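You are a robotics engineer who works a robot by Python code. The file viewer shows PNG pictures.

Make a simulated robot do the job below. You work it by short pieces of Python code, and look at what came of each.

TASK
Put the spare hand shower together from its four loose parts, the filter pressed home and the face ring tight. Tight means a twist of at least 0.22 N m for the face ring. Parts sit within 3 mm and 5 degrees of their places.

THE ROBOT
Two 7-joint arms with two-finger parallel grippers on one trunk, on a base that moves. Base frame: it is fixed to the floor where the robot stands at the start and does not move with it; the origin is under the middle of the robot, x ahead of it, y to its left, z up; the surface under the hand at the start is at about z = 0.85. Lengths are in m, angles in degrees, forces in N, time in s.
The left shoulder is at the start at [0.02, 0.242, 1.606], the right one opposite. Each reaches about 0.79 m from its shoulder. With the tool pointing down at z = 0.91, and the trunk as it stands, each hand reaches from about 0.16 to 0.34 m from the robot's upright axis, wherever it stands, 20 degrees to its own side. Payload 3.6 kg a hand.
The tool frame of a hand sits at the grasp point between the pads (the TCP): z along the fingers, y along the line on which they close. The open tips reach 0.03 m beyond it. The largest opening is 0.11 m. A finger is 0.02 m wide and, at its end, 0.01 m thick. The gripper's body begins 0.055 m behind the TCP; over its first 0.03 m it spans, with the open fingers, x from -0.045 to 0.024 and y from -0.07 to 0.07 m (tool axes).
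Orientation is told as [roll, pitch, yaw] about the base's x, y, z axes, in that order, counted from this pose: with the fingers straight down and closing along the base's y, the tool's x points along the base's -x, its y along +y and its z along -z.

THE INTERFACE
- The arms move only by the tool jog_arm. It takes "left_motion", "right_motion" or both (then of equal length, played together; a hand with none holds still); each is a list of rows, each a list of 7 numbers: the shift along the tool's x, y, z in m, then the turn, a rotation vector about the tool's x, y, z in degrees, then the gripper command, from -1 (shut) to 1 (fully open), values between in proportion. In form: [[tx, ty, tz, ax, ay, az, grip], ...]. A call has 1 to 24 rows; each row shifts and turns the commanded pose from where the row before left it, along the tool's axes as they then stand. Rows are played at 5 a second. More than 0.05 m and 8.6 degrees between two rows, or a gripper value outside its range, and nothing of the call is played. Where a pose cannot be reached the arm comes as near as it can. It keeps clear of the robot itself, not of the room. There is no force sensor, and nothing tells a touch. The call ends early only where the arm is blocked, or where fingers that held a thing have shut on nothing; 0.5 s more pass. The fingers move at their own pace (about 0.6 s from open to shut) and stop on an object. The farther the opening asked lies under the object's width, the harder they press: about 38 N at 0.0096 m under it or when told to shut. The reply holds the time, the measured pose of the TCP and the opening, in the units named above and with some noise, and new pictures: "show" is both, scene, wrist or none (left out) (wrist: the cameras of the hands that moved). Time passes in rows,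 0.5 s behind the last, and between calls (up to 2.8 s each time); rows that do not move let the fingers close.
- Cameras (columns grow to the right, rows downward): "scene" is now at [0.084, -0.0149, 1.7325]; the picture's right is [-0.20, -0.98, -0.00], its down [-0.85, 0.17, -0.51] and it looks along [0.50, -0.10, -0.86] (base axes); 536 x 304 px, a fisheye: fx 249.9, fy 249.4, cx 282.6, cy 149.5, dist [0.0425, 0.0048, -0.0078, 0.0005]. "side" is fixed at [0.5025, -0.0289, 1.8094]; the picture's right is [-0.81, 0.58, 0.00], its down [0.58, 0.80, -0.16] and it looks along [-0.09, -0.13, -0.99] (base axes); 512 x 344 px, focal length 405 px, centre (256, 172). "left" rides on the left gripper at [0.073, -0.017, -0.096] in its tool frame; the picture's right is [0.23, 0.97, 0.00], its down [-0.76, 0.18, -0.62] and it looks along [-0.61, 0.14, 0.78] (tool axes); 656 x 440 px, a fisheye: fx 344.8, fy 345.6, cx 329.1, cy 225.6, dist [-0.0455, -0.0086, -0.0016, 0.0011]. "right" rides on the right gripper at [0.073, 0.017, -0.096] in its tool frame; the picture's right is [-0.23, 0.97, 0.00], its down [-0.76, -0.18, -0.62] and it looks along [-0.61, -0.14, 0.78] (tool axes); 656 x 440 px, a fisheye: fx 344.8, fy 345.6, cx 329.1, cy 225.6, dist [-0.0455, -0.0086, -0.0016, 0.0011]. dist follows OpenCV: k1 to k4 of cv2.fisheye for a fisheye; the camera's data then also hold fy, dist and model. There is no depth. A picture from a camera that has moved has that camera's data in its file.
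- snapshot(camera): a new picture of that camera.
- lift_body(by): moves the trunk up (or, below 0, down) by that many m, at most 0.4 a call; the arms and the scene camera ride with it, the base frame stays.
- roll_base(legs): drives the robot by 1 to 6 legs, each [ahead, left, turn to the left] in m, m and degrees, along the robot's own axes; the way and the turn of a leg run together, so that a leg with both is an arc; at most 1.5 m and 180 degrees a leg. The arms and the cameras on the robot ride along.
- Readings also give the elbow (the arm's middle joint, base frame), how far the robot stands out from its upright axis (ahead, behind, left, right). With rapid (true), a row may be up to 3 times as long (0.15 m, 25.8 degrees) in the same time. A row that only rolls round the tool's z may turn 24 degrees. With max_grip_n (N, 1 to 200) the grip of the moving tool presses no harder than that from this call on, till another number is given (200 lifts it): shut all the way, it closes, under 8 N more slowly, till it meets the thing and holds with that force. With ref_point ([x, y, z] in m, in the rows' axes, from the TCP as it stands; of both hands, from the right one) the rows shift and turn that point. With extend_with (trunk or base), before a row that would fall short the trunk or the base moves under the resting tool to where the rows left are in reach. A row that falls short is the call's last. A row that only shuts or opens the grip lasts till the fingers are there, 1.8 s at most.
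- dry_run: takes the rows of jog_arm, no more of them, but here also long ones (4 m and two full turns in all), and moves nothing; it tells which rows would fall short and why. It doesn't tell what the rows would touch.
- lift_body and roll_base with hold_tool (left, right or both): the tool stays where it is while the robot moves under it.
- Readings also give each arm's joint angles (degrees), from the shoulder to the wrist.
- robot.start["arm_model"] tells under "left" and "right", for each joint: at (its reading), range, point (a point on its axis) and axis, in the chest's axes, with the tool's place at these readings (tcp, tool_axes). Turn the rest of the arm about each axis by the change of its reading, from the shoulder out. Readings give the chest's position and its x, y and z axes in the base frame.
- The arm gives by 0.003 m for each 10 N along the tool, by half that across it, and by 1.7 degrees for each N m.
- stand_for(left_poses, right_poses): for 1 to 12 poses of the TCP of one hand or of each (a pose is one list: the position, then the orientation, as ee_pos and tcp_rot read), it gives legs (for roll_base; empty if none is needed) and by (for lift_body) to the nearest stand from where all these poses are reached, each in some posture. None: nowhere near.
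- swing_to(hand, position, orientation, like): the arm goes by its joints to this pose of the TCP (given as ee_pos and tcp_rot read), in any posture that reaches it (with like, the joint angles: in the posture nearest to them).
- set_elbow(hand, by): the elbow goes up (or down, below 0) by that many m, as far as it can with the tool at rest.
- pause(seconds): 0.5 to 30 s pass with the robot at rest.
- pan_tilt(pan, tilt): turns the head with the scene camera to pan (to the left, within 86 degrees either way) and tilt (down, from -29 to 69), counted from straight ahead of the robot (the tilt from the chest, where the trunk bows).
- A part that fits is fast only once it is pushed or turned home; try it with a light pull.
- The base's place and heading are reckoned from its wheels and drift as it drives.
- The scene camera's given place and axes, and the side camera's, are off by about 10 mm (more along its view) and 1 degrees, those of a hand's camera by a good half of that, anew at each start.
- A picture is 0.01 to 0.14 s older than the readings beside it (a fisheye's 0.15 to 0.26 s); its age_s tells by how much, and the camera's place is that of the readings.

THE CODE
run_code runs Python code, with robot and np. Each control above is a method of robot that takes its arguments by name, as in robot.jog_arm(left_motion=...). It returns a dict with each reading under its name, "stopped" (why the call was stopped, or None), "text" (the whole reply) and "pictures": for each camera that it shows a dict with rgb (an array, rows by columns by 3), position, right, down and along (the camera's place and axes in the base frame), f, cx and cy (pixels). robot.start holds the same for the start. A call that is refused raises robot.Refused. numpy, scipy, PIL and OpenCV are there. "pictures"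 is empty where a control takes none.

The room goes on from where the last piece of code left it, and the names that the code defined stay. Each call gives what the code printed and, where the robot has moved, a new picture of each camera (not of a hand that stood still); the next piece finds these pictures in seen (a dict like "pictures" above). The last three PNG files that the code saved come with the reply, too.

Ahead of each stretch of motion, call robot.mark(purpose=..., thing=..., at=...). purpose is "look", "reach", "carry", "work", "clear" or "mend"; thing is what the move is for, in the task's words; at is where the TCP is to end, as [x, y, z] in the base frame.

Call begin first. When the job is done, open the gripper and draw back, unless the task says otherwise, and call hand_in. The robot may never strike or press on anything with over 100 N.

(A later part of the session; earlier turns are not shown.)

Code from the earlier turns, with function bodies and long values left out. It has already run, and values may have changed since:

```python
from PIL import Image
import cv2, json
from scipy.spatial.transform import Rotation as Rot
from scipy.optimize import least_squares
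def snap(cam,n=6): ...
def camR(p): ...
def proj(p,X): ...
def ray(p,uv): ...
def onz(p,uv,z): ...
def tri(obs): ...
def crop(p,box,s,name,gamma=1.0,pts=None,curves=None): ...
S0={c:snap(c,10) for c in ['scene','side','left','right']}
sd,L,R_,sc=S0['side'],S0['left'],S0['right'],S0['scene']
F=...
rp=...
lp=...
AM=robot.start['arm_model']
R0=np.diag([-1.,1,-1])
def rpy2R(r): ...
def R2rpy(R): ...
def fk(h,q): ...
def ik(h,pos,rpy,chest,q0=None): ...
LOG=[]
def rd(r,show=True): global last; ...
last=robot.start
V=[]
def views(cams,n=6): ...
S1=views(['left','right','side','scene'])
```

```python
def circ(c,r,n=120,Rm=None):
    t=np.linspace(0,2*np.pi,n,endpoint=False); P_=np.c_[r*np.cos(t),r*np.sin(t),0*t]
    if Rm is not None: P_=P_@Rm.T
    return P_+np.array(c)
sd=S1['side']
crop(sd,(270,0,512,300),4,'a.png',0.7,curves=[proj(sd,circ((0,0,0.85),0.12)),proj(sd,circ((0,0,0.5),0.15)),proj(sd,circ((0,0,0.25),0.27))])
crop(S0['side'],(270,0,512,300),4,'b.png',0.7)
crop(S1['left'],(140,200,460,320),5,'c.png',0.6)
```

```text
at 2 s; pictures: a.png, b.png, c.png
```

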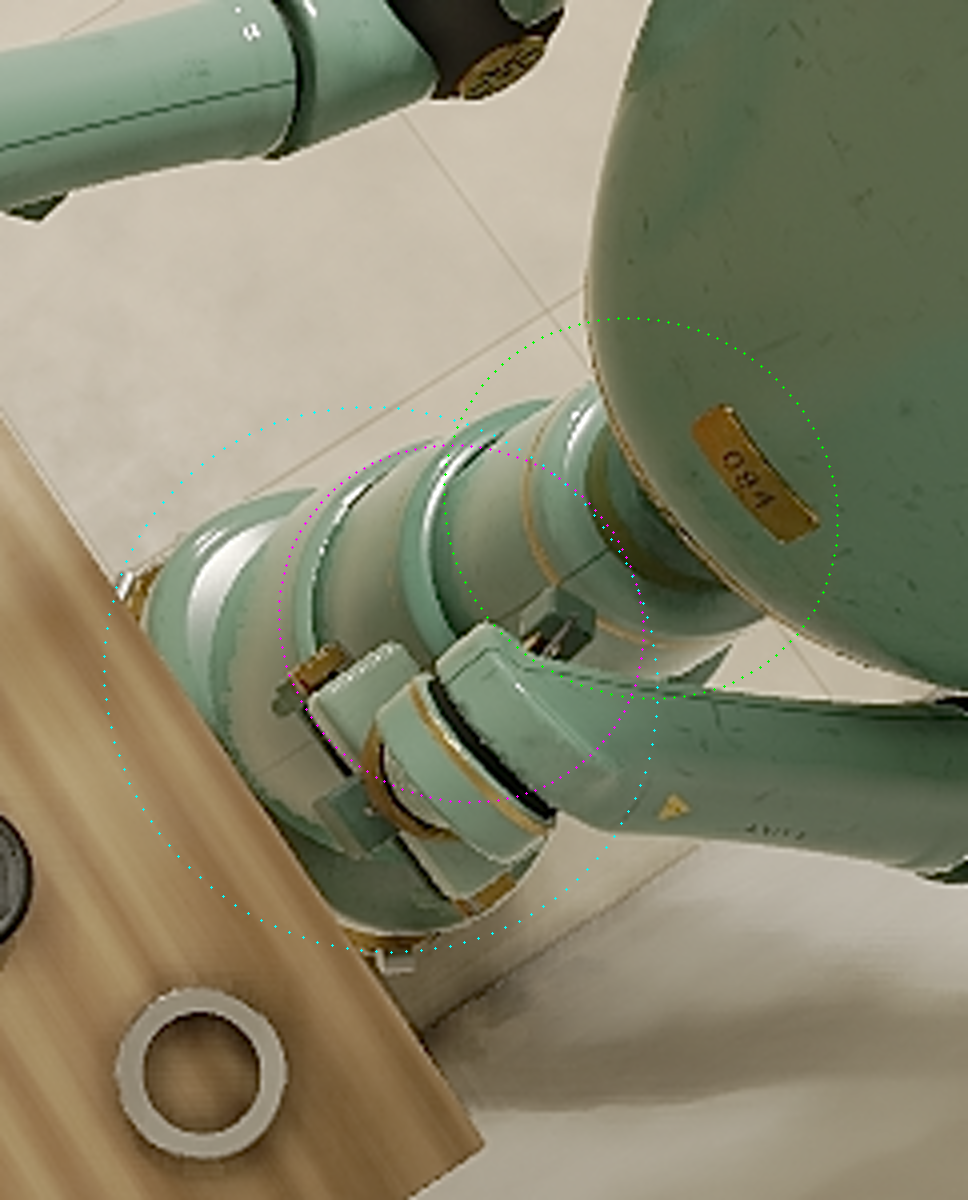

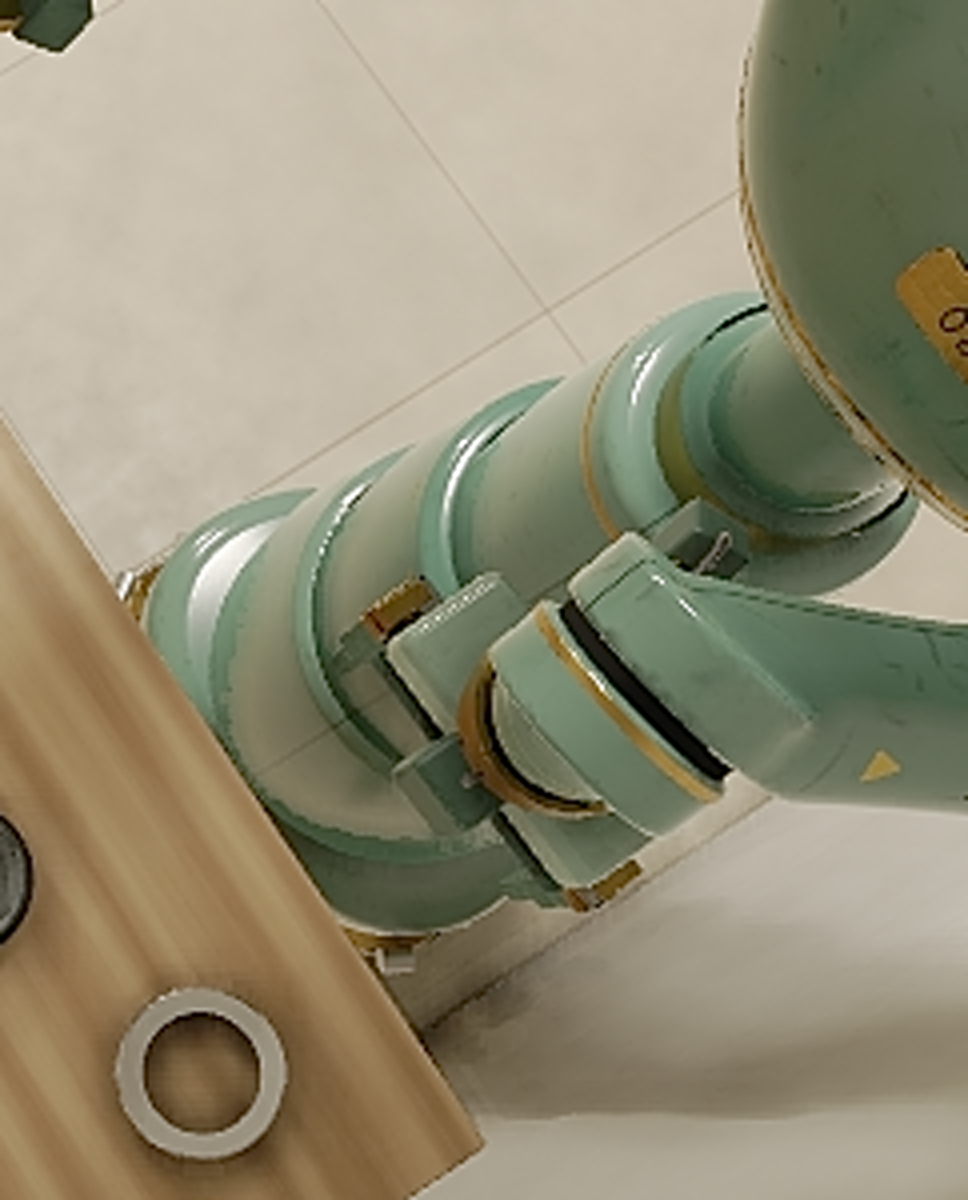

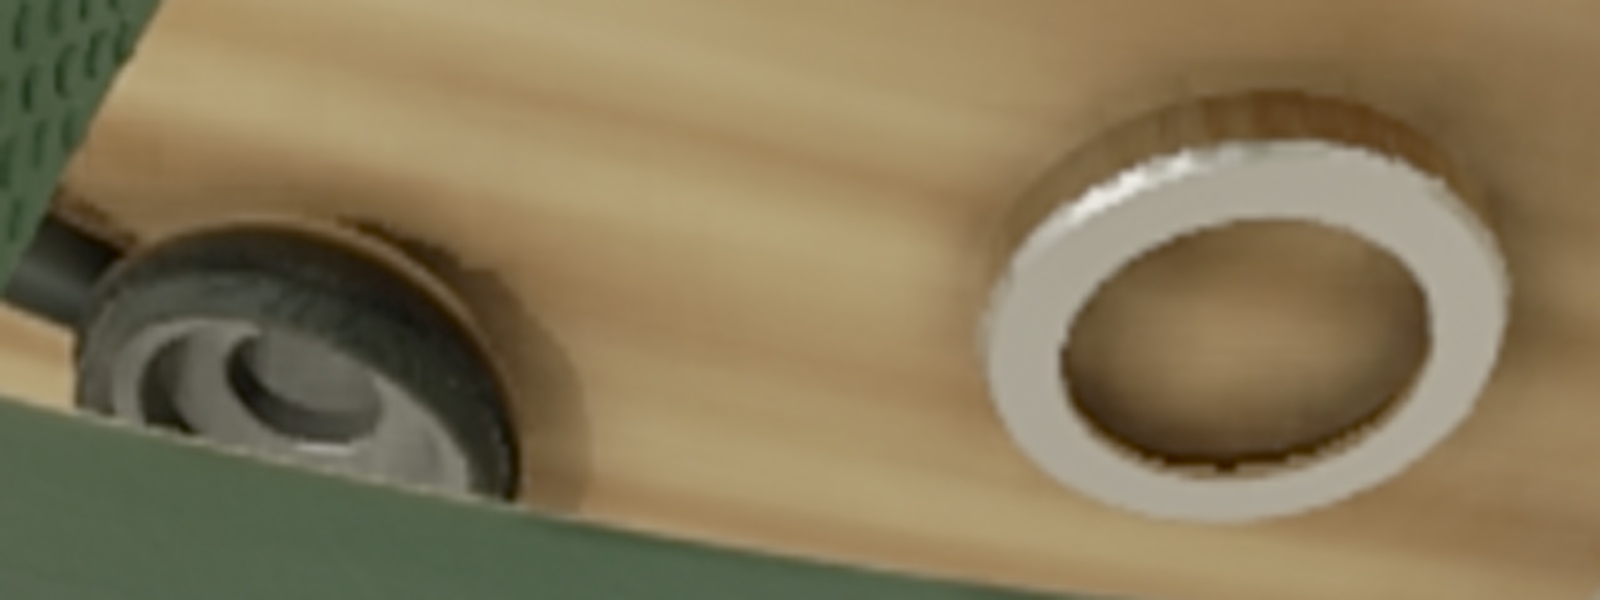

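```python
robot.mark(purpose='reach',thing='filter',at=[0.477,-0.404,1.017])
rd(robot.roll_base(legs=[[0.115,-0.10,0]]))
S2=views(['left','right','side','scene'])
crop(S2['left'],(230,130,430,320),6,'a.png',0.6)
```

```text
time_s: 4.8
left_ee_pos: [0.4002, -0.0727, 0.9906]
left_tcp_rot: [0.0, -0.1, 0.0]
left_finger_gap: 0.1101
left_joint angles: [6.5, 1.3, -44.0, 97.0, 49.1, -125.1, 88.7]
left_elbow: [0.1944, 0.1268, 1.157]
right_ee_pos: [0.4786, -0.4031, 1.017]
right_tcp_rot: [0.0, -0.1, -0.1]
right_finger_gap: 0.11
right_joint angles: [6.4, -0.8, 12.2, 100.1, 47.6, -133.9, 37.1]
right_elbow: [0.2015, -0.3439, 1.159]
trunk travel left (down, up): [-0.579, 0.184]
robot x, y, heading: [0.1157, -0.0989, 0.0]
stands out: [0.419, 0.319, 0.31, 0.374]
chest position: [0.1194, -0.099, 1.466]
chest axes: [[1.0, -0.0006, -0.009], [0.0006, 1.0, -0.0009], [0.009, 0.0009, 1.0]]
head pan, tilt: [-11.4, 59.6]
at 5 s; pictures: scene, right, left, side, a.png
```

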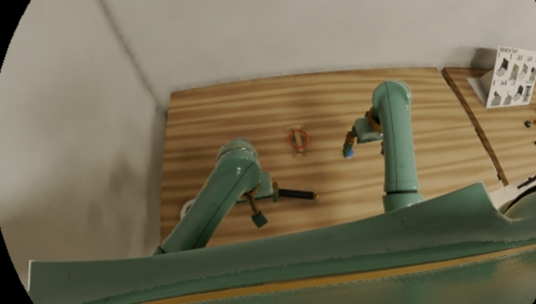

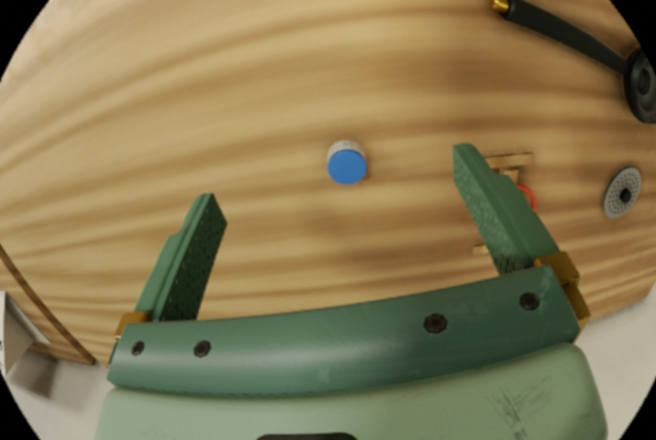

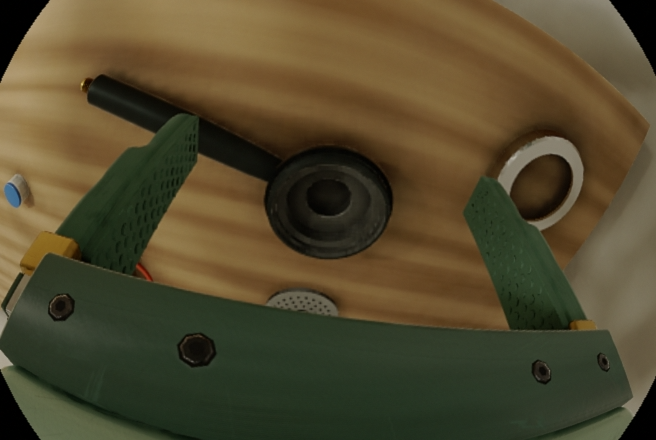

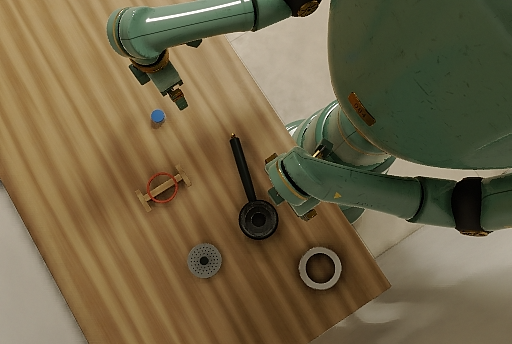

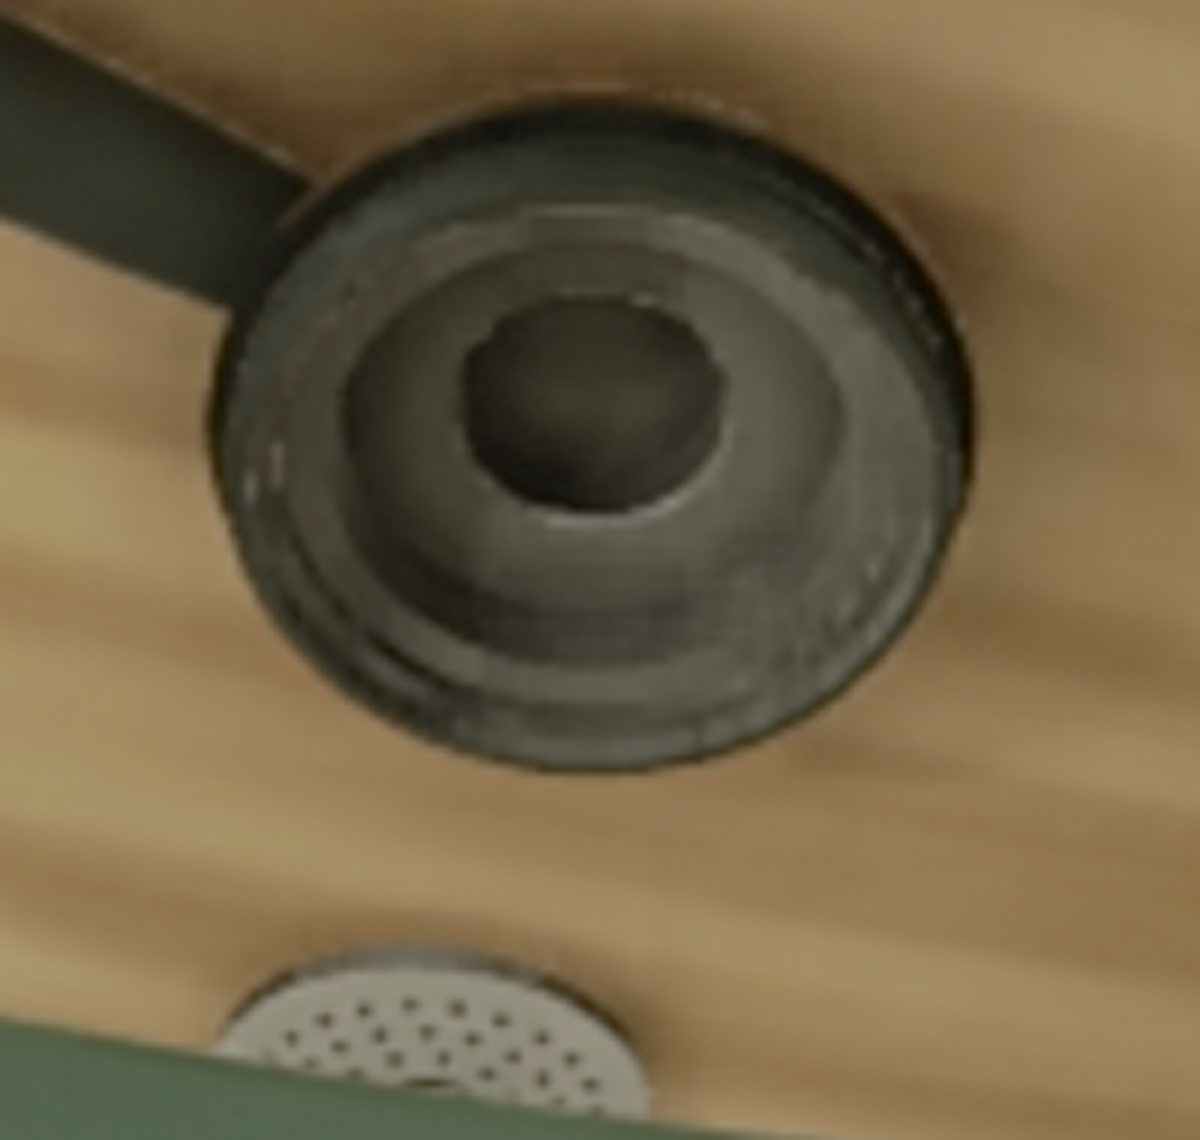

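```python
def montage(items,name):
    ims=[]
    for it in items:
        crop(it[0],it[1],it[2],'t.tmp.png',*it[3:]); ims.append(Image.open('t.tmp.png').copy())
    import os; os.remove('t.tmp.png')
    W=sum(i.width for i in ims); H=max(i.height for i in ims); o=Image.new('RGB',(W,H)); x=0
    for i in ims: o.paste(i,(x,0)); x+=i.width
    o.save(name)
montage([(S1['left'],(120,100,220,200),8,0.6),(S0['left'],(450,165,550,265),8,0.6)],'a.png')
montage([(S2['right'],(150,180,250,280),8,0.7),(S0['right'],(435,130,535,230),8,0.7)],'b.png')
```

```text
at 5 s; pictures: a.png, b.png
```

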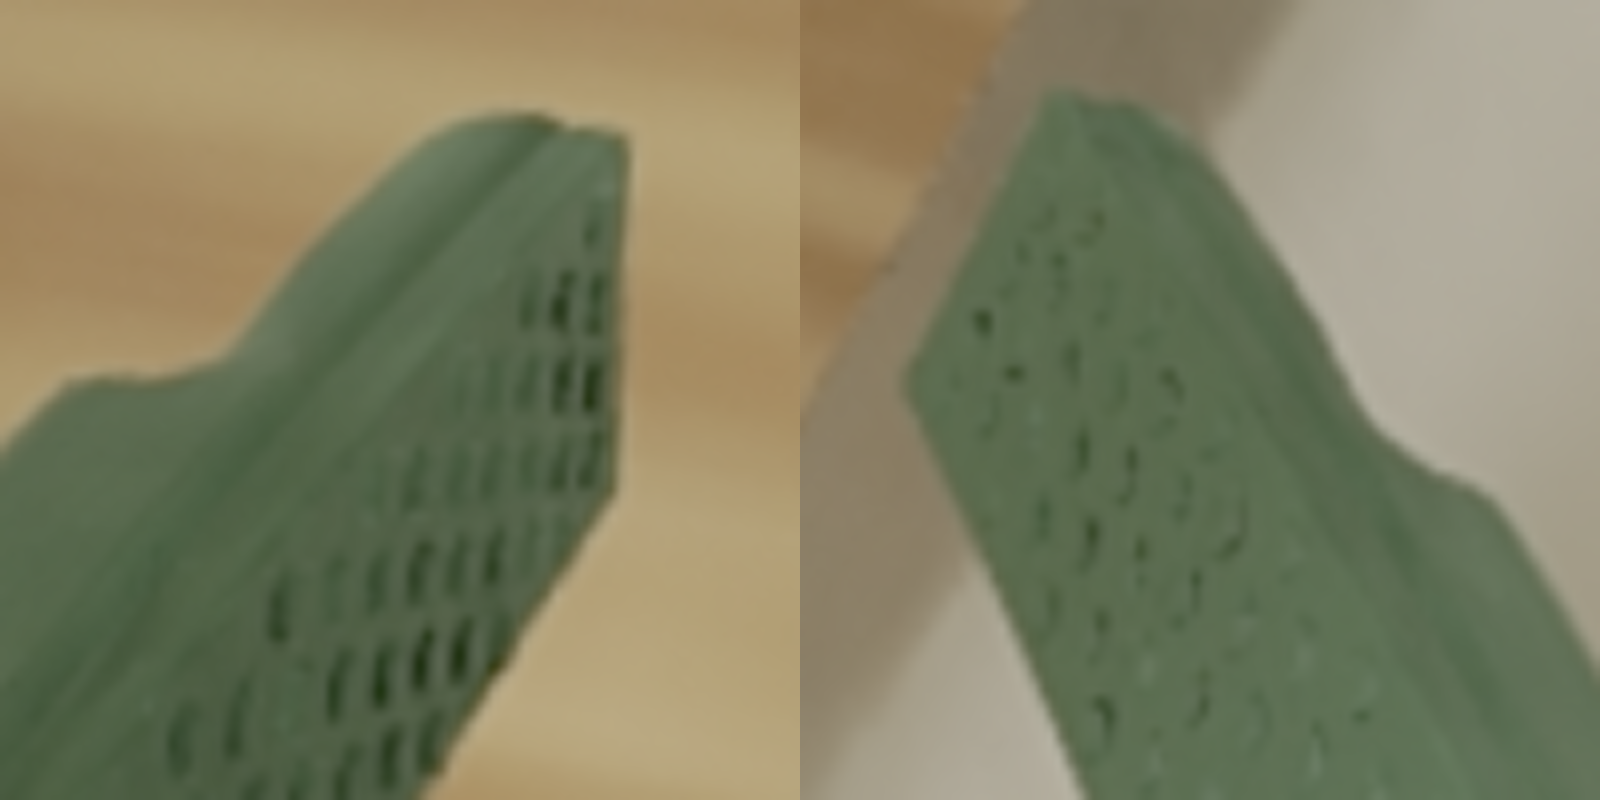

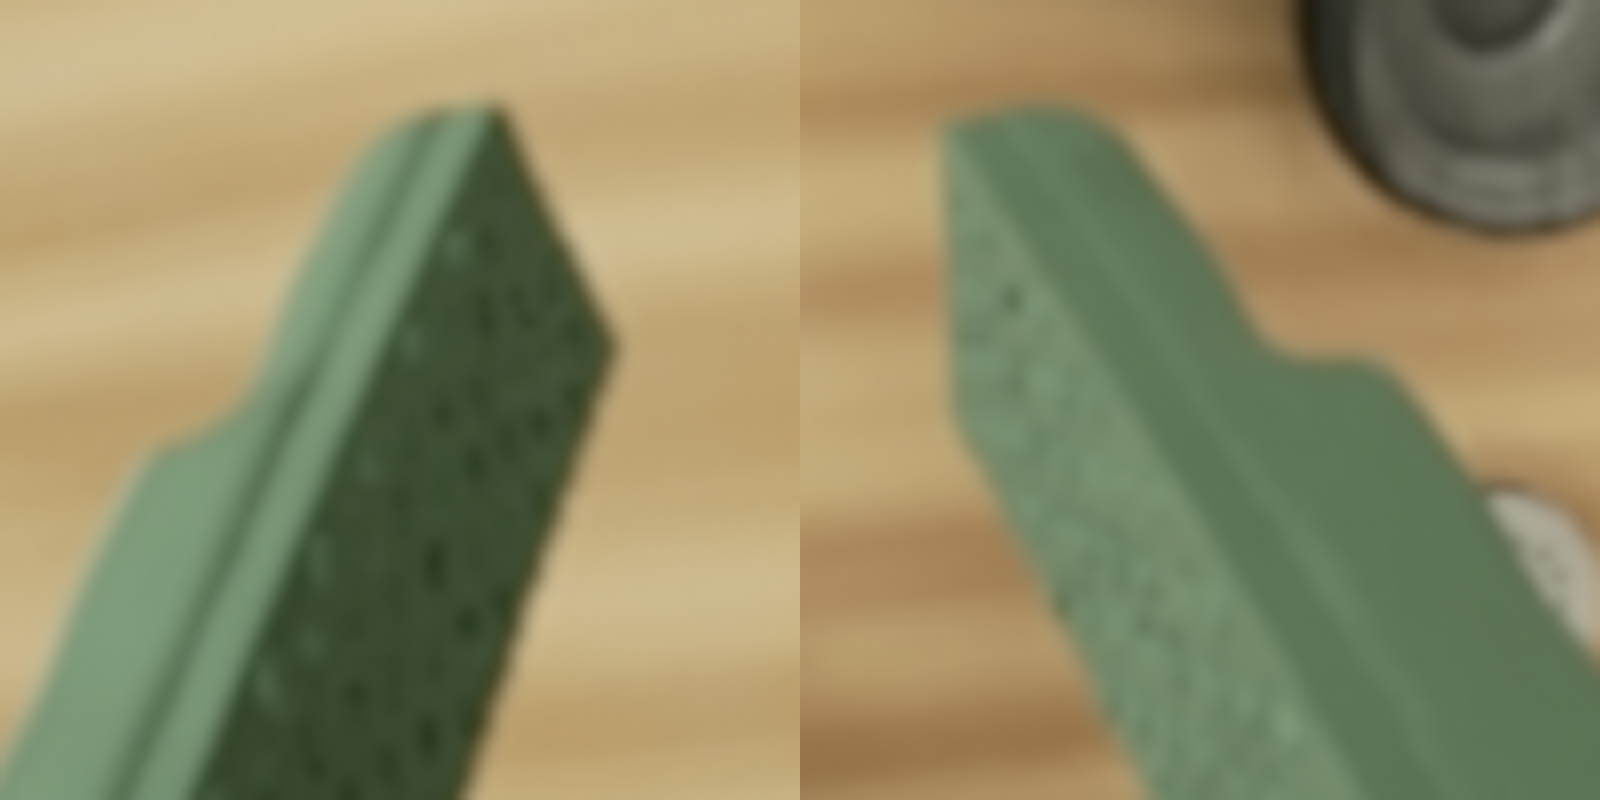

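```python
def toolpose(st,h): return np.array(st[h+'_ee_pos'],float), rpy2R(st[h+'_tcp_rot'])
NOM={}
for h in ['left','right']:
    ts=[];Rs=[]
    for S in V:
        p=S[h]; t,Rt=toolpose(p['state'],h)
        ts.append(Rt.T@(p['position']-t)); Rs.append(camR(p)@Rt)
        print(h,ts[-1].round(4),Rot.from_matrix(Rs[-1]).as_rotvec(degrees=True).round(2))
    NOM[h]=(np.mean(ts,0),Rot.from_matrix(Rs).mean().as_matrix())
PAD={'left':[(198.3,116.3),(196.6,161.1),(480.6,175.3),(462.3,212.1)],'right':[(212.1,192.1),(227.1,222.4),(452.1,145.1),(453.7,181.8)]}
def mkcam(p,t,Rm):
    q=dict(p); q['position']=t; q['right'],q['down'],q['along']=Rm; return q
for h in PAD:
    c=mkcam(S0[h],*NOM[h])
    X=[(0.01,-0.055,0.03),(-0.01,-0.055,0.03),(0.01,0.055,0.03),(-0.01,0.055,0.03)]
    print(h,(proj(c,X)-PAD[h]).round(1).tolist())
    for uv,x in zip(PAD[h],X):
        d=ray(c,uv); print((c['position']+d*(x[1]-c['position'][1])/d[1]).round(4))
def ortho(p,z=0.85,x0=0.25,x1=0.85,y0=-0.6,y1=0.3,res=0.001):
    xs=np.arange(x1,x0,-res); ys=np.arange(y1,y0,-res); Y,X=np.meshgrid(ys,xs)
    uv=proj(p,np.c_[X.ravel(),Y.ravel(),np.full(X.size,z)]).astype(np.float32)
    return cv2.remap(p['rgbf'].astype(np.float32),uv[:,0].reshape(X.shape),uv[:,1].reshape(X.shape),cv2.INTER_CUBIC)
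o=np.vstack([np.hstack([ortho(S0['left']),ortho(S0['right'])]),np.hstack([ortho(S0['side']),ortho(S2['left'])])])
Image.fromarray(np.clip(o,0,255).astype(np.uint8)).save('a.png')
```

```text
left [ 0.0732 -0.018  -0.0968] [ 32.53  25.66 -73.77]
left [ 0.0731 -0.0177 -0.0958] [ 32.49  25.64 -73.83]
left [ 0.0728 -0.0164 -0.0956] [ 32.42  25.73 -73.71]
right [ 0.0727  0.0162 -0.0973] [ 27.47  34.43 -98.8 ]
right [ 0.0725  0.0179 -0.0956] [ 27.39  34.48 -98.66]
right [ 0.0727  0.0171 -0.0966] [ 27.27  34.36 -98.66]
left [[7.0, 19.5], [6.7, 15.2], [-27.6, 11.5], [-26.1, 8.8]]
[ 0.0232 -0.055   0.0188]
[ 0.0036 -0.055   0.0195]
[0.0264 0.055  0.0136]
[0.008  0.055  0.0133]
right [[-7.2, -6.9], [-5.5, -2.9], [0.4, -10.8], [0.8, -6.9]]
[ 0.0039 -0.055   0.0334]
[-0.0148 -0.055   0.0337]
[0.0041 0.055  0.0316]
[-0.0146  0.055   0.0316]
at 5 s; pictures: a.png
```

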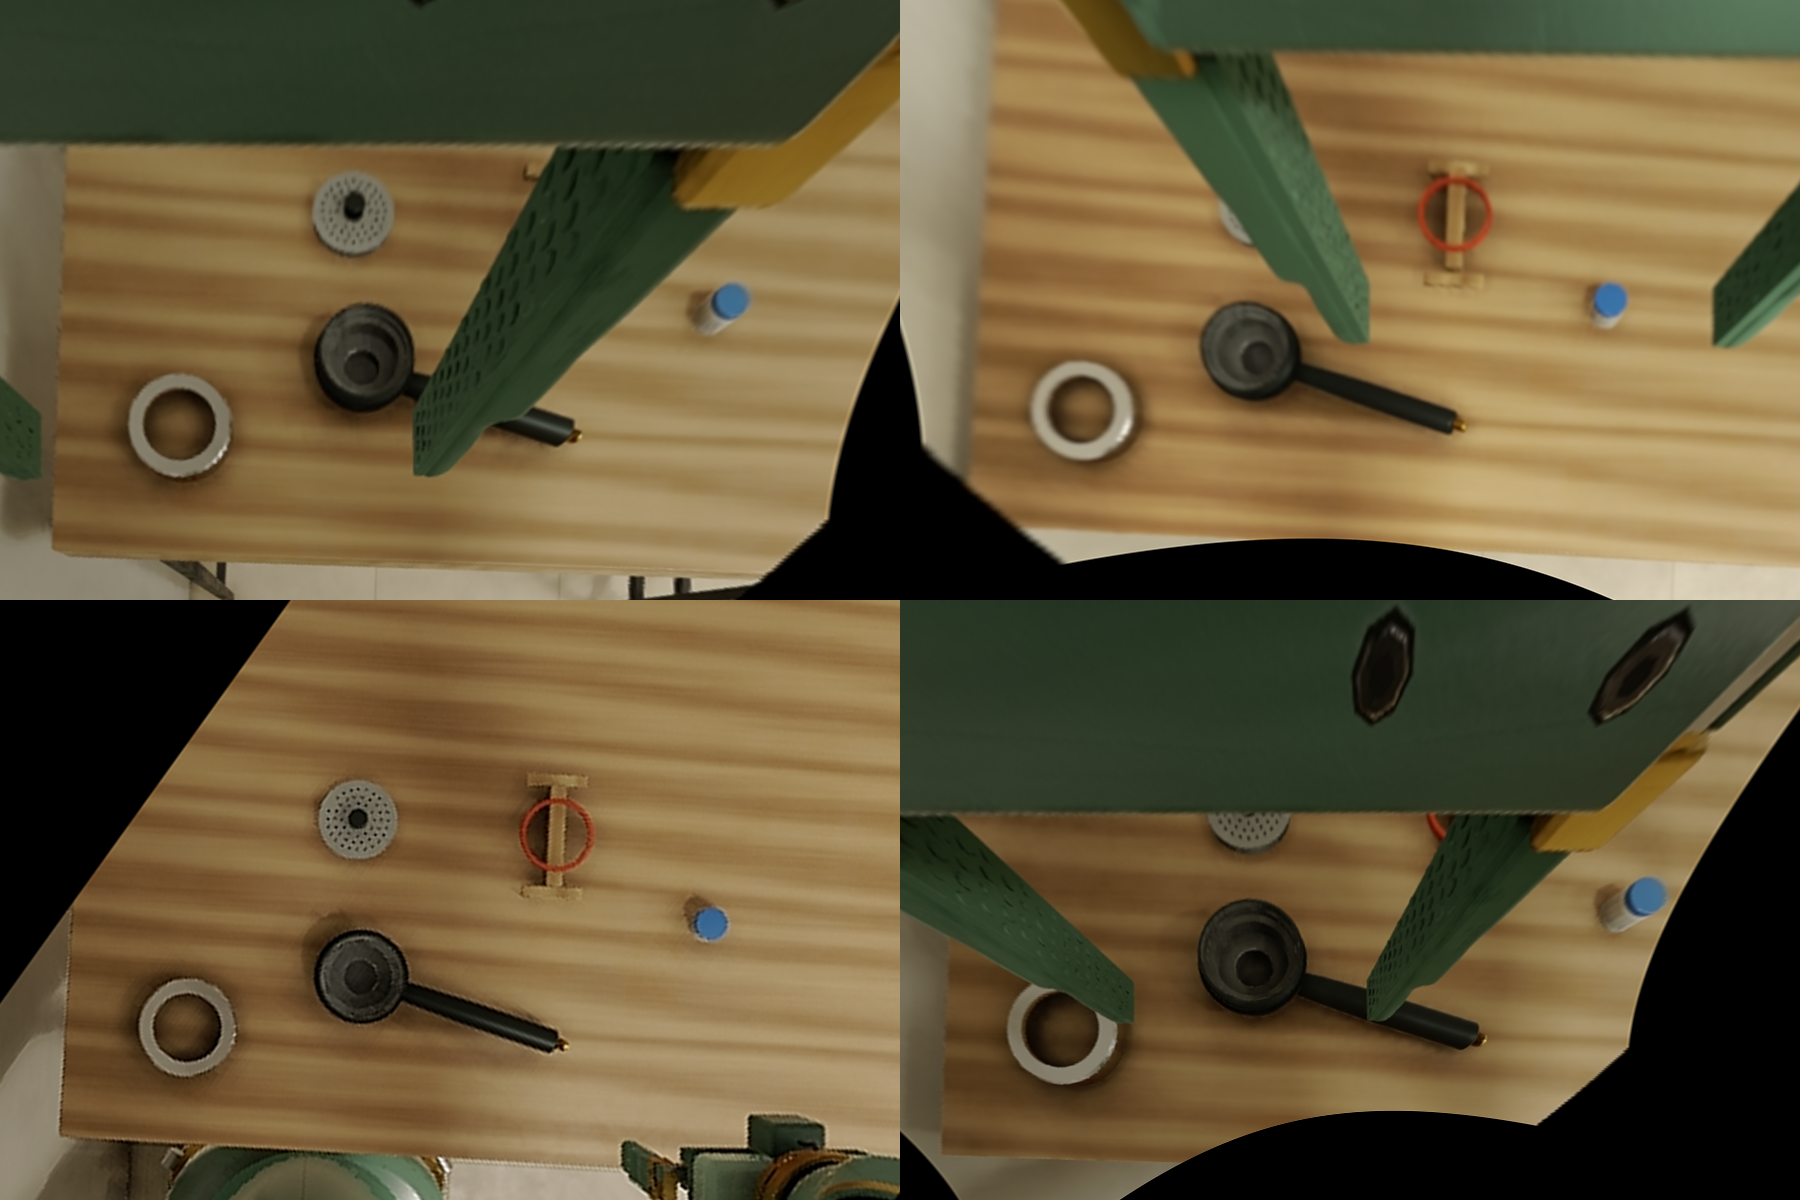

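```python
for i in range(3):
    r=robot.snapshot(camera='left'); print({k:v for k,v in r.items() if k!='pictures'}); p=r['pictures']['left']; print(p['position'],p['right'],p['down'],p['along'],p['age_s'])
for S in V: print(S['left']['position'],S['right']['position'],S['scene']['position'],S['side']['position'],S['side']['right'])
montage([(S2['left'],(40,285,85,330),8,0.6),(S2['left'],(174,327,219,372),8,0.6),(S2['left'],(520,350,565,395),8,0.6),(S2['left'],(580,340,625,385),8,0.6)],'a.png')
montage([(S2['right'],(115,325,160,370),8,0.6),(S2['right'],(180,325,225,370),8,0.6),(S2['right'],(413,300,458,345),8,0.6),(S2['right'],(506,280,551,325),8,0.6)],'b.png')
```

```text
{'stopped': None, 'text': 'taken', 'taken': ''}
[ 0.3272 -0.0891  1.0861] [-2.283e-01  9.736e-01 -9.000e-04] [0.7613 0.179  0.6233] [ 0.607   0.1417 -0.782 ] 0.222
{'stopped': None, 'text': 'taken', 'taken': ''}
[ 0.3272 -0.0891  1.0861] [-2.283e-01  9.736e-01 -9.000e-04] [0.7613 0.179  0.6233] [ 0.607   0.1417 -0.782 ] 0.222
{'stopped': None, 'text': 'taken', 'taken': ''}
[ 0.3272 -0.0891  1.0861] [-2.283e-01  9.736e-01 -9.000e-04] [0.7613 0.179  0.6233] [ 0.607   0.1417 -0.782 ] 0.222
[0.2108 0.0101 1.2265] [ 0.29   -0.2881  1.2537] [ 0.084  -0.0149  1.7325] [ 0.5025 -0.0289  1.8094] [-0.8118  0.584   0.    ]
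[0.2101 0.0095 1.0867] [ 0.2894 -0.2866  1.1127] [ 0.088  -0.0148  1.5922] [ 0.5025 -0.0289  1.8094] [-0.8118  0.584   0.    ]
[ 0.3272 -0.0891  1.0861] [ 0.4058 -0.3859  1.1135] [ 0.2039 -0.1133  1.5923] [ 0.5025 -0.0289  1.8094] [-0.8118  0.584   0.    ]
at 5 s; pictures: a.png, b.png
```

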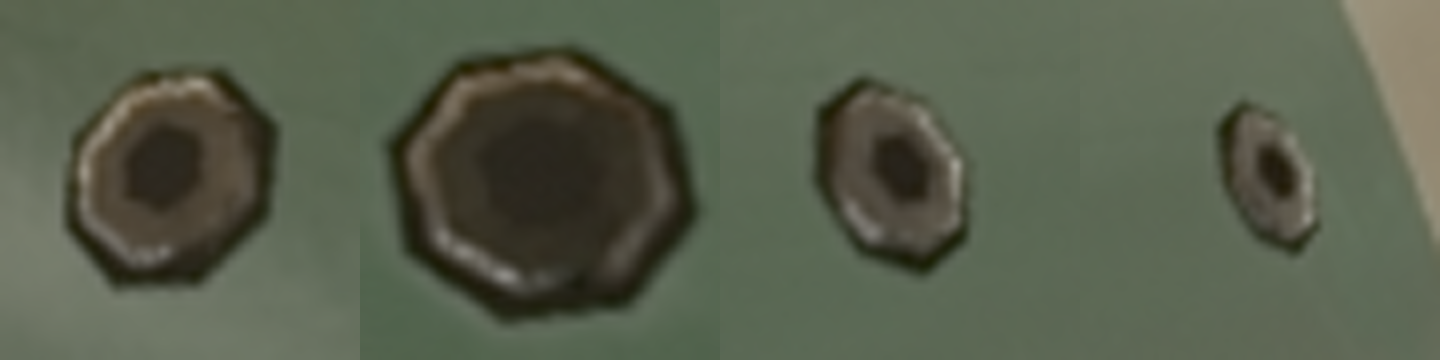

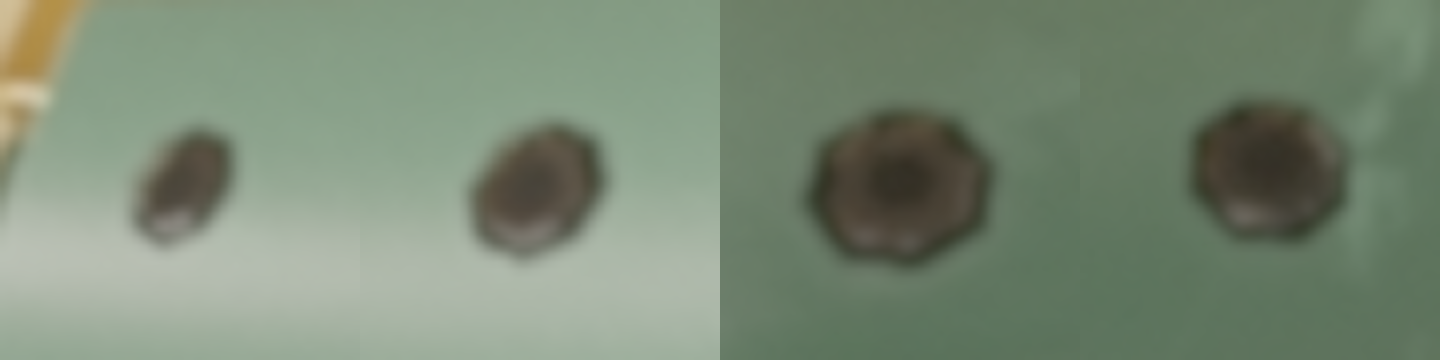

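```python
SCR={'left':[(60.95,306.95),(196.2,349.55),(541.05,371.45),(603.2,361.7)],'right':[(137.55,347.8),(201.8,348.45),(435.05,322.95),(529.2,300.95)]}
def rays(p,uv):
    uv=np.atleast_2d(np.array(uv,float)); fy=p.get('fy',p['f']); x=(uv[:,0]-p['cx'])/p['f']; y=(uv[:,1]-p['cy'])/fy
    if p.get('model')=='fisheye':
        td=np.hypot(x,y)+1e-12; k=p['dist']; th=td
        for i in range(12): t2=th*th; th=td/(1+t2*(k[0]+t2*(k[1]+t2*(k[2]+k[3]*t2))))
        d=np.c_[x/td*np.sin(th),y/td*np.sin(th),np.cos(th)]
    else:
        d=np.c_[x,y,np.ones_like(x)]; d/=np.linalg.norm(d,axis=1)[:,None]
    return d@camR(p)
def onzs(p,uv,z):
    d=rays(p,uv); return p['position']+d*((z-p['position'][2])/d[:,2])[:,None]
NOM['left']=(np.array([0.073,-0.0171,-0.0962]),NOM['left'][1]); NOM['right']=(np.array([0.073,0.0171,-0.0962]),NOM['right'][1])
PR={}; X={}
def addp(n,v,s):
    v=np.atleast_1d(np.array(v,float)); PR[n]=(v.copy(),np.ones_like(v)*s)
    if n not in X: X[n]=v.copy()
rv=lambda v: cv2.Rodrigues(np.array(v,float))[0]
for h in ['left','right']:
    addp('he_'+h,np.zeros(6),np.r_[[0.01]*3,[0.015]*3]); addp('in_'+h,np.zeros(3),np.array([0.002,0.5,0.5]))
addp('side',np.zeros(6),np.r_[[0.015]*3,[0.02]*3])
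addp('odo',np.zeros(3),np.array([0.004,0.004,0.005]))
addp('tz',0.85,0.01); addp('padw',0.0095,0.001); addp('scr',[0.024,0.028,0.05,-0.07],0.03)
def toolof(p,X=X):
    h=p['cam']; t0,Rc=NOM[h]; Rt=camR(p).T@Rc; t=p['position']-Rt@t0
    e=X.get('v%d_%s'%(p['i'],h))
    if e is not None: t=t+e[:3]; Rt=rv(e[3:])@Rt
    if p['i']<2:
        o=X['odo']; Ro=rv([0,0,o[2]]); t=Ro@t+[o[0],o[1],0]; Rt=Ro@Rt
    return t,Rt
def camtool(h,X=X):
    e=X['he_'+h]; c=mkcam(S0[h],NOM[h][0]+e[:3],rv(e[3:])@NOM[h][1]); k=X['in_'+h]
    c['f']*=1+k[0]; c['fy']*=1+k[0]; c['cx']+=k[1]; c['cy']+=k[2]; return c
def cal(p,X=X):
    h=p['cam']
    if h=='side':
        e=X['side']; return mkcam(p,p['position']+e[:3],rv(e[3:])@camR(p))
    if h=='scene': return p
    t,Rt=toolof(p,X); c=camtool(h,X); q=mkcam(p,t+Rt@c['position'],camR(c)@Rt.T)
    for k in ['f','fy','cx','cy']: q[k]=c[k]
    return q
def reg():
    for i,S in enumerate(V):
        for c in S:
            S[c]['i']=i
            if c in('left','right'): addp('v%d_%s'%(i,c),np.zeros(6),np.r_[[0.0004]*3,[0.001]*3])
reg()
_views=views
def views(cams,n=6):
    d=_views(cams,n); reg(); return d
PTS={}
for k,o in F.items():
    if k in('filter','ring','seal','knob'):
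        addp('p_'+k,tri(o)[0],0.1); PTS[k]=[((0,p['cam']),np.array(uv),0.7) for p,uv in o if p['cam']!='scene']
PTS['filter']+=[((1,'right'),np.array([274.5,277]),1),((2,'right'),np.array([346.5,166.3]),1),((2,'left'),np.array([12.7,194]),1)]
addp('p_corner',[0.31,0.245,0.85],0.1)
PTS['corner']=[((0,'left'),np.array([495,129]),1.5),((1,'left'),np.array([551,190]),1.5),((2,'left'),np.array([649,126]),1.5),((0,'side'),np.array([391,287]),1.5)]
EDG={}; TEX={}; EXTRA={}
def resid(X,det=False):
    out={}; C={}
    def g(k):
        if k not in C: C[k]=cal(V[k[0]][k[1]],X)
        return C[k]
    out['prior']=np.concatenate([(X[n]-PR[n][0])/PR[n][1] for n in PR])
    w=X['padw'][0]; s=X['scr']
    for h in PAD:
        c=camtool(h,X)
        out['pad'+h]=((proj(c,[(w,-0.055,0.03),(-w,-0.055,0.03),(w,0.055,0.03),(-w,0.055,0.03)])-PAD[h])/0.5).ravel()
        out['scr'+h]=((proj(c,[(s[0],y,s[3]) for y in(-s[2],-s[1],s[1],s[2])])-SCR[h])/0.5).ravel()
    for n,o in PTS.items():
        out['pt'+n]=np.concatenate([(proj(g(k),X['p_'+n])[0]-uv)/sg for k,uv,sg in o])
    for (k,ob,cn),(uv,sg) in EDG.items():
        z,r=X['c_'+cn]; Pw=onzs(g(k),uv,z); d=Pw[:,:2]-X['o_'+ob]
        out[(k,ob,cn)]=(np.hypot(d[:,0],d[:,1])-r)/sg
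    for (a,b),(ua,ub,W) in TEX.items():
        d=(onzs(g(a),ua,X['tz'][0])-onzs(g(b),ub,X['tz'][0]))[:,:2]
        out[('tex',a,b)]=np.einsum('nij,nj->ni',W,d).ravel()
    for n,f in EXTRA.items(): out[n]=f(X,g)
    return out if det else np.concatenate(list(out.values()))
SD={}
def solve(names=None,verbose=True,nfev=15):
    names=names or list(PR); idx=np.cumsum([0]+[len(X[n]) for n in names])
    def un(v):
        Y=dict(X)
        for i,n in enumerate(names): Y[n]=v[idx[i]:idx[i+1]]
        return Y
    s=least_squares(lambda v:resid(un(v)),np.concatenate([X[n] for n in names]),loss='soft_l1',f_scale=2,x_scale='jac',max_nfev=nfev)
    X.update(un(s.x)); sd_=np.sqrt(np.diag(np.linalg.inv(s.jac.T@s.jac)))
    for i,n in enumerate(names):
        SD[n]=sd_[idx[i]:idx[i+1]]
        if verbose and (n[0]!='v' or verbose>1): print(n,(X[n]*1000).round(1),'+-',(SD[n]*1000).round(1))
np.set_printoptions(suppress=True,linewidth=160)
solve(nfev=40)
for k,v in resid(X,True).items():
    if k!='prior': print(k,v.round(1))
```

```text
he_left [-15.2   0.3  14.6   0.1  14.   -4.2] +- [0.8 0.3 0.5 6.7 2.6 1.3]
in_left [ 0.2 78.9 -6.4] +- [  1.7 495.6 480.1]
he_right [ 4.9 -0.6 -3.3 -2.1 -1.9  7.1] +- [0.9 0.3 0.6 7.  2.6 1.6]
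in_right [-0.1 41.9 67. ] +- [  1.9 495.9 493.2]
side [ 2.3  0.2 -4.4  1.3  5.9 11. ] +- [11.7 10.6  4.8 11.6 11.2  5.6]
odo [1.5 1.  0.7] +- [1.8 1.9 2.9]
tz [850.] +- [10.]
padw [9.4] +- [0.1]
scr [ 22.5  24.6  44.8 -63.1] +- [0.7 0.3 0.4 0.4]
p_filter [ 536.7 -403.3  866. ] +- [1.7 1.  2.3]
p_seal [ 622.4 -253.   860.9] +- [2.9 1.6 4.1]
p_knob [636.  -56.4 859.6] +- [3.2 1.9 3.8]
p_ring [428.7 109.  859.2] +- [2.3 2.3 3.4]
p_corner [319.4 239.8 843.6] +- [1.9 4.1 4. ]
padleft [-0.1  0.1  0.  -0.2  0.1 -0.1  0.1 -0.1]
scrleft [-0.3  0.2  0.2 -0.1  0.1 -0.  -0.3 -0. ]
padright [ 0.4 -0.6 -0.   0.9  0.3  0.3 -0.2 -0.3]
scrright [-0.5  0.1  0.1 -0.3  0.3  0.2 -0.4  0. ]
ptfilter [-0.1 -0.   0.3 -0.6 -0.2  0.2 -0.3  0.7 -0.1  0.1  0.4 -0.3]
ptseal [ 0.1  0.  -0.   0. ]
ptknob [ 0.1  0.1 -0.1 -0. ]
ptring [-0.  -0.1  0.1  0.4 -0.2 -0.4]
ptcorner [ 0.2 -0.6  0.1  0.6 -0.3 -0.1 -0.1 -0. ]
at 5 s; pictures: none, as the robot has not moved
```

```python
from scipy import ndimage as ndi
def gv(k): return cal(V[k[0]][k[1]])
GRID=dict(x0=0.29,x1=0.85,y0=-0.7,y1=0.24,res=0.0015)
OBJ=[((0.537,-0.403),0.03,0.035),((0.622,-0.253),0.08,0.03),((0.636,-0.056),0.055,0.025),((0.429,0.109),0.07,0.025),((0.48,-0.063),0.07,0.045),((0.46,-0.12),0.035,0.03),((0.445,-0.16),0.035,0.03),((0.43,-0.2),0.035,0.03),((0.415,-0.25),0.035,0.03)]
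def orthof(k):
    p=gv(k); z=X['tz'][0]; G=GRID
    xs=np.arange(G['x1'],G['x0'],-G['res']); ys=np.arange(G['y1'],G['y0'],-G['res']); Y,Xx=np.meshgrid(ys,xs)
    a=p['rgbf']; m=((a[...,0]>a[...,1]*1.08)&(a[...,1]>a[...,2]*1.15)&(a[...,0]>50)).astype(np.uint8)
    for c,r,hh in OBJ:
        pts=np.vstack([proj(p,circ((c[0],c[1],z),r,24)),proj(p,circ((c[0],c[1],z+hh),r-0.012,24))])
        cv2.fillConvexPoly(m,cv2.convexHull(pts.astype(np.int32)),0)
    m[[0,-1]]=0; m[:,[0,-1]]=0
    m=cv2.erode(m,np.ones((9,9),np.uint8))
    uv=proj(p,np.c_[Xx.ravel(),Y.ravel(),np.full(Xx.size,z)]).astype(np.float32); u=uv[:,0].reshape(Xx.shape); v=uv[:,1].reshape(Xx.shape)
    I=cv2.remap(np.log(a[...,1]+5).astype(np.float32),u,v,cv2.INTER_LINEAR); M=cv2.remap(m,u,v,cv2.INTER_NEAREST).astype(np.float32)
    return I,M,Xx,Y
def texmatch(a,b,step=36,half=18):
    Ia,Ma,Xx,Y=orthof(a); Ib,Mb,_,_=orthof(b); M=Ma*Mb; res=GRID['res']
    def bp(I):
        f=lambda s: ndi.gaussian_filter(I*M,s)/(ndi.gaussian_filter(M,s)+1e-6)
        return f(1.6)-f(7)
    A=bp(Ia);B=bp(Ib); Me=ndi.binary_erosion(M>0,iterations=3); gi,gj=np.gradient(A); ua=[];ub=[];W=[];ds=[]
    pa,pb=gv(a),gv(b); z=X['tz'][0]
    for i in range(half,A.shape[0]-half,step):
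        for j in range(half,A.shape[1]-half,step):
            ii,jj=np.nonzero(Me[i-half:i+half,j-half:j+half]); ii+=i-half; jj+=j-half
            if len(ii)<0.7*4*half*half: continue
            d=np.zeros(2); J=np.c_[gi[ii,jj],gj[ii,jj],A[ii,jj],np.ones(len(ii))]
            for it in range(8):
                bb=ndi.map_coordinates(B,[ii+d[0],jj+d[1]],order=1); c=np.linalg.lstsq(J,bb,rcond=None)[0]; d-=np.clip(c[:2]/max(c[2],0.3),-1,1)
            if np.corrcoef(bb,A[ii,jj])[0,1]<0.93 or abs(d).max()>5: continue
            sg=np.std(bb-J@c)*10; Cv=np.linalg.inv(J.T@J)[:2,:2]*sg**2*res**2+np.eye(2)*0.0002**2
            P0=np.array([Xx[0,0]-ii.mean()*res,Y[0,0]-jj.mean()*res,z]); P1=P0-np.r_[d*res,0]
            ua.append(proj(pa,P0)[0]); ub.append(proj(pb,P1)[0]); W.append(np.linalg.cholesky(np.linalg.inv(Cv)).T); ds.append(np.r_[d*res,np.sqrt(np.diag(Cv))])
    if len(ua)>2: TEX[(a,b)]=(np.array(ua),np.array(ub),np.array(W)); return len(ua),(np.median(np.abs(ds),0)*1000).round(2)
    TEX.pop((a,b),None)
X['tz'][0]=0.841
pairs=[((0,'left'),(1,'left')),((0,'left'),(2,'left')),((0,'right'),(1,'right')),((0,'right'),(2,'right')),((0,'left'),(0,'right')),((2,'left'),(1,'right')),((0,'left'),(0,'side')),((0,'right'),(0,'side')),((2,'right'),(0,'side'))]
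for it in range(2):
    for a,b in pairs: o=texmatch(a,b); print(a,b,o) if it else None
    solve(verbose=it*2)
print({k:round(float(np.sqrt(np.mean(v**2))),2) for k,v in resid(X,True).items()})
```

```text
(0, 'left') (1, 'left') (7, array([0.1 , 1.14, 0.29, 2.06]))
(0, 'left') (2, 'left') (14, array([0.16, 1.32, 0.39, 3.13]))
(0, 'right') (1, 'right') (39, array([0.04, 0.38, 0.23, 1.08]))
(0, 'right') (2, 'right') (26, array([0.13, 0.82, 0.26, 1.34]))
(0, 'left') (0, 'right') (34, array([0.1 , 0.68, 0.26, 1.21]))
(2, 'left') (1, 'right') (8, array([0.08, 1.51, 0.3 , 1.15]))
(0, 'left') (0, 'side') (27, array([0.15, 0.83, 0.29, 1.73]))
(0, 'right') (0, 'side') (53, array([0.14, 0.86, 0.3 , 1.85]))
(2, 'right') (0, 'side') (26, array([0.16, 0.91, 0.26, 1.39]))
he_left [-14.8   0.2  14.9   4.3  13.1  -3.1] +- [0.2 0.1 0.2 1.7 1.8 0.8]
in_left [ -0.3 355.3  32.7] +- [  1.  474.8 328.8]
he_right [ 5.5 -0.5 -2.9  3.1 -2.8  5.7] +- [0.2 0.2 0.2 1.4 1.6 0.9]
in_right [ -0.3 115.2 -65.9] +- [  0.8 433.2 229.4]
side [ 1.2  2.8 -4.3 -0.2  8.5 13.6] +- [3.  2.  1.4 2.6 2.7 1.2]
odo [-0.3  1.5  1.1] +- [0.5 0.7 0.9]
tz [847.9] +- [0.6]
padw [9.4] +- [0.1]
scr [ 22.8  24.6  44.9 -62.9] +- [0.3 0.2 0.3 0.3]
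v0_left [-0.  -0.1  0.  -0.8  0.7  0. ] +- [0.3 0.3 0.3 0.8 0.9 0.7]
v0_right [-0.8  0.8 -0.2 -2.2  0.6  1. ] +- [0.4 0.4 0.3 0.8 0.7 0.7]
v1_left [ 0.5 -0.   0.3 -0.3 -0.5  0.4] +- [0.3 0.4 0.4 0.9 1.  0.8]
v1_right [ 0.2 -0.4  1.4  0.9 -1.  -0.6] +- [0.3 0.4 0.3 0.7 0.8 0.7]
v2_left [-0.3  0.2 -0.3  1.1  0.1 -0.1] +- [0.4 0.4 0.3 0.9 0.9 0.8]
v2_right [ 0.3 -0.2 -0.7  1.1  0.  -0.4] +- [0.4 0.4 0.4 0.9 0.8 0.8]
p_filter [ 537.  -403.3  866.4] +- [1.  0.8 1.4]
p_seal [ 622.7 -252.1  860.9] +- [1.9 1.  2.7]
p_knob [635.8 -55.9 860. ] +- [1.9 1.1 2.3]
p_ring [427.7 109.4 859.1] +- [1.2 1.2 2. ]
p_corner [318.5 240.2 843.6] +- [1.4 2.9 3.1]
{'prior': 0.77, 'padleft': 0.19, 'scrleft': 0.26, 'padright': 0.47, 'scrright': 0.28, 'ptfilter': 0.21, 'ptseal': 0.23, 'ptknob': 0.04, 'ptring': 0.26, 'ptcorner': 0.32, ('tex', (0, 'left'), (1, 'left')): 0.49, ('tex', (0, 'left'), (2, 'left')): 0.65, ('tex', (0, 'right'), (1, 'right')): 0.46, ('tex', (0, 'right'), (2, 'right')): 0.72, ('tex', (0, 'left'), (0, 'right')): 0.61, ('tex', (2, 'left'), (1, 'right')): 0.92, ('tex', (0, 'left'), (0, 'side')): 0.61, ('tex', (0, 'right'), (0, 'side')): 0.62, ('tex', (2, 'right'), (0, 'side')): 0.76}
at 5 s; pictures: none, as the robot has not moved
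```

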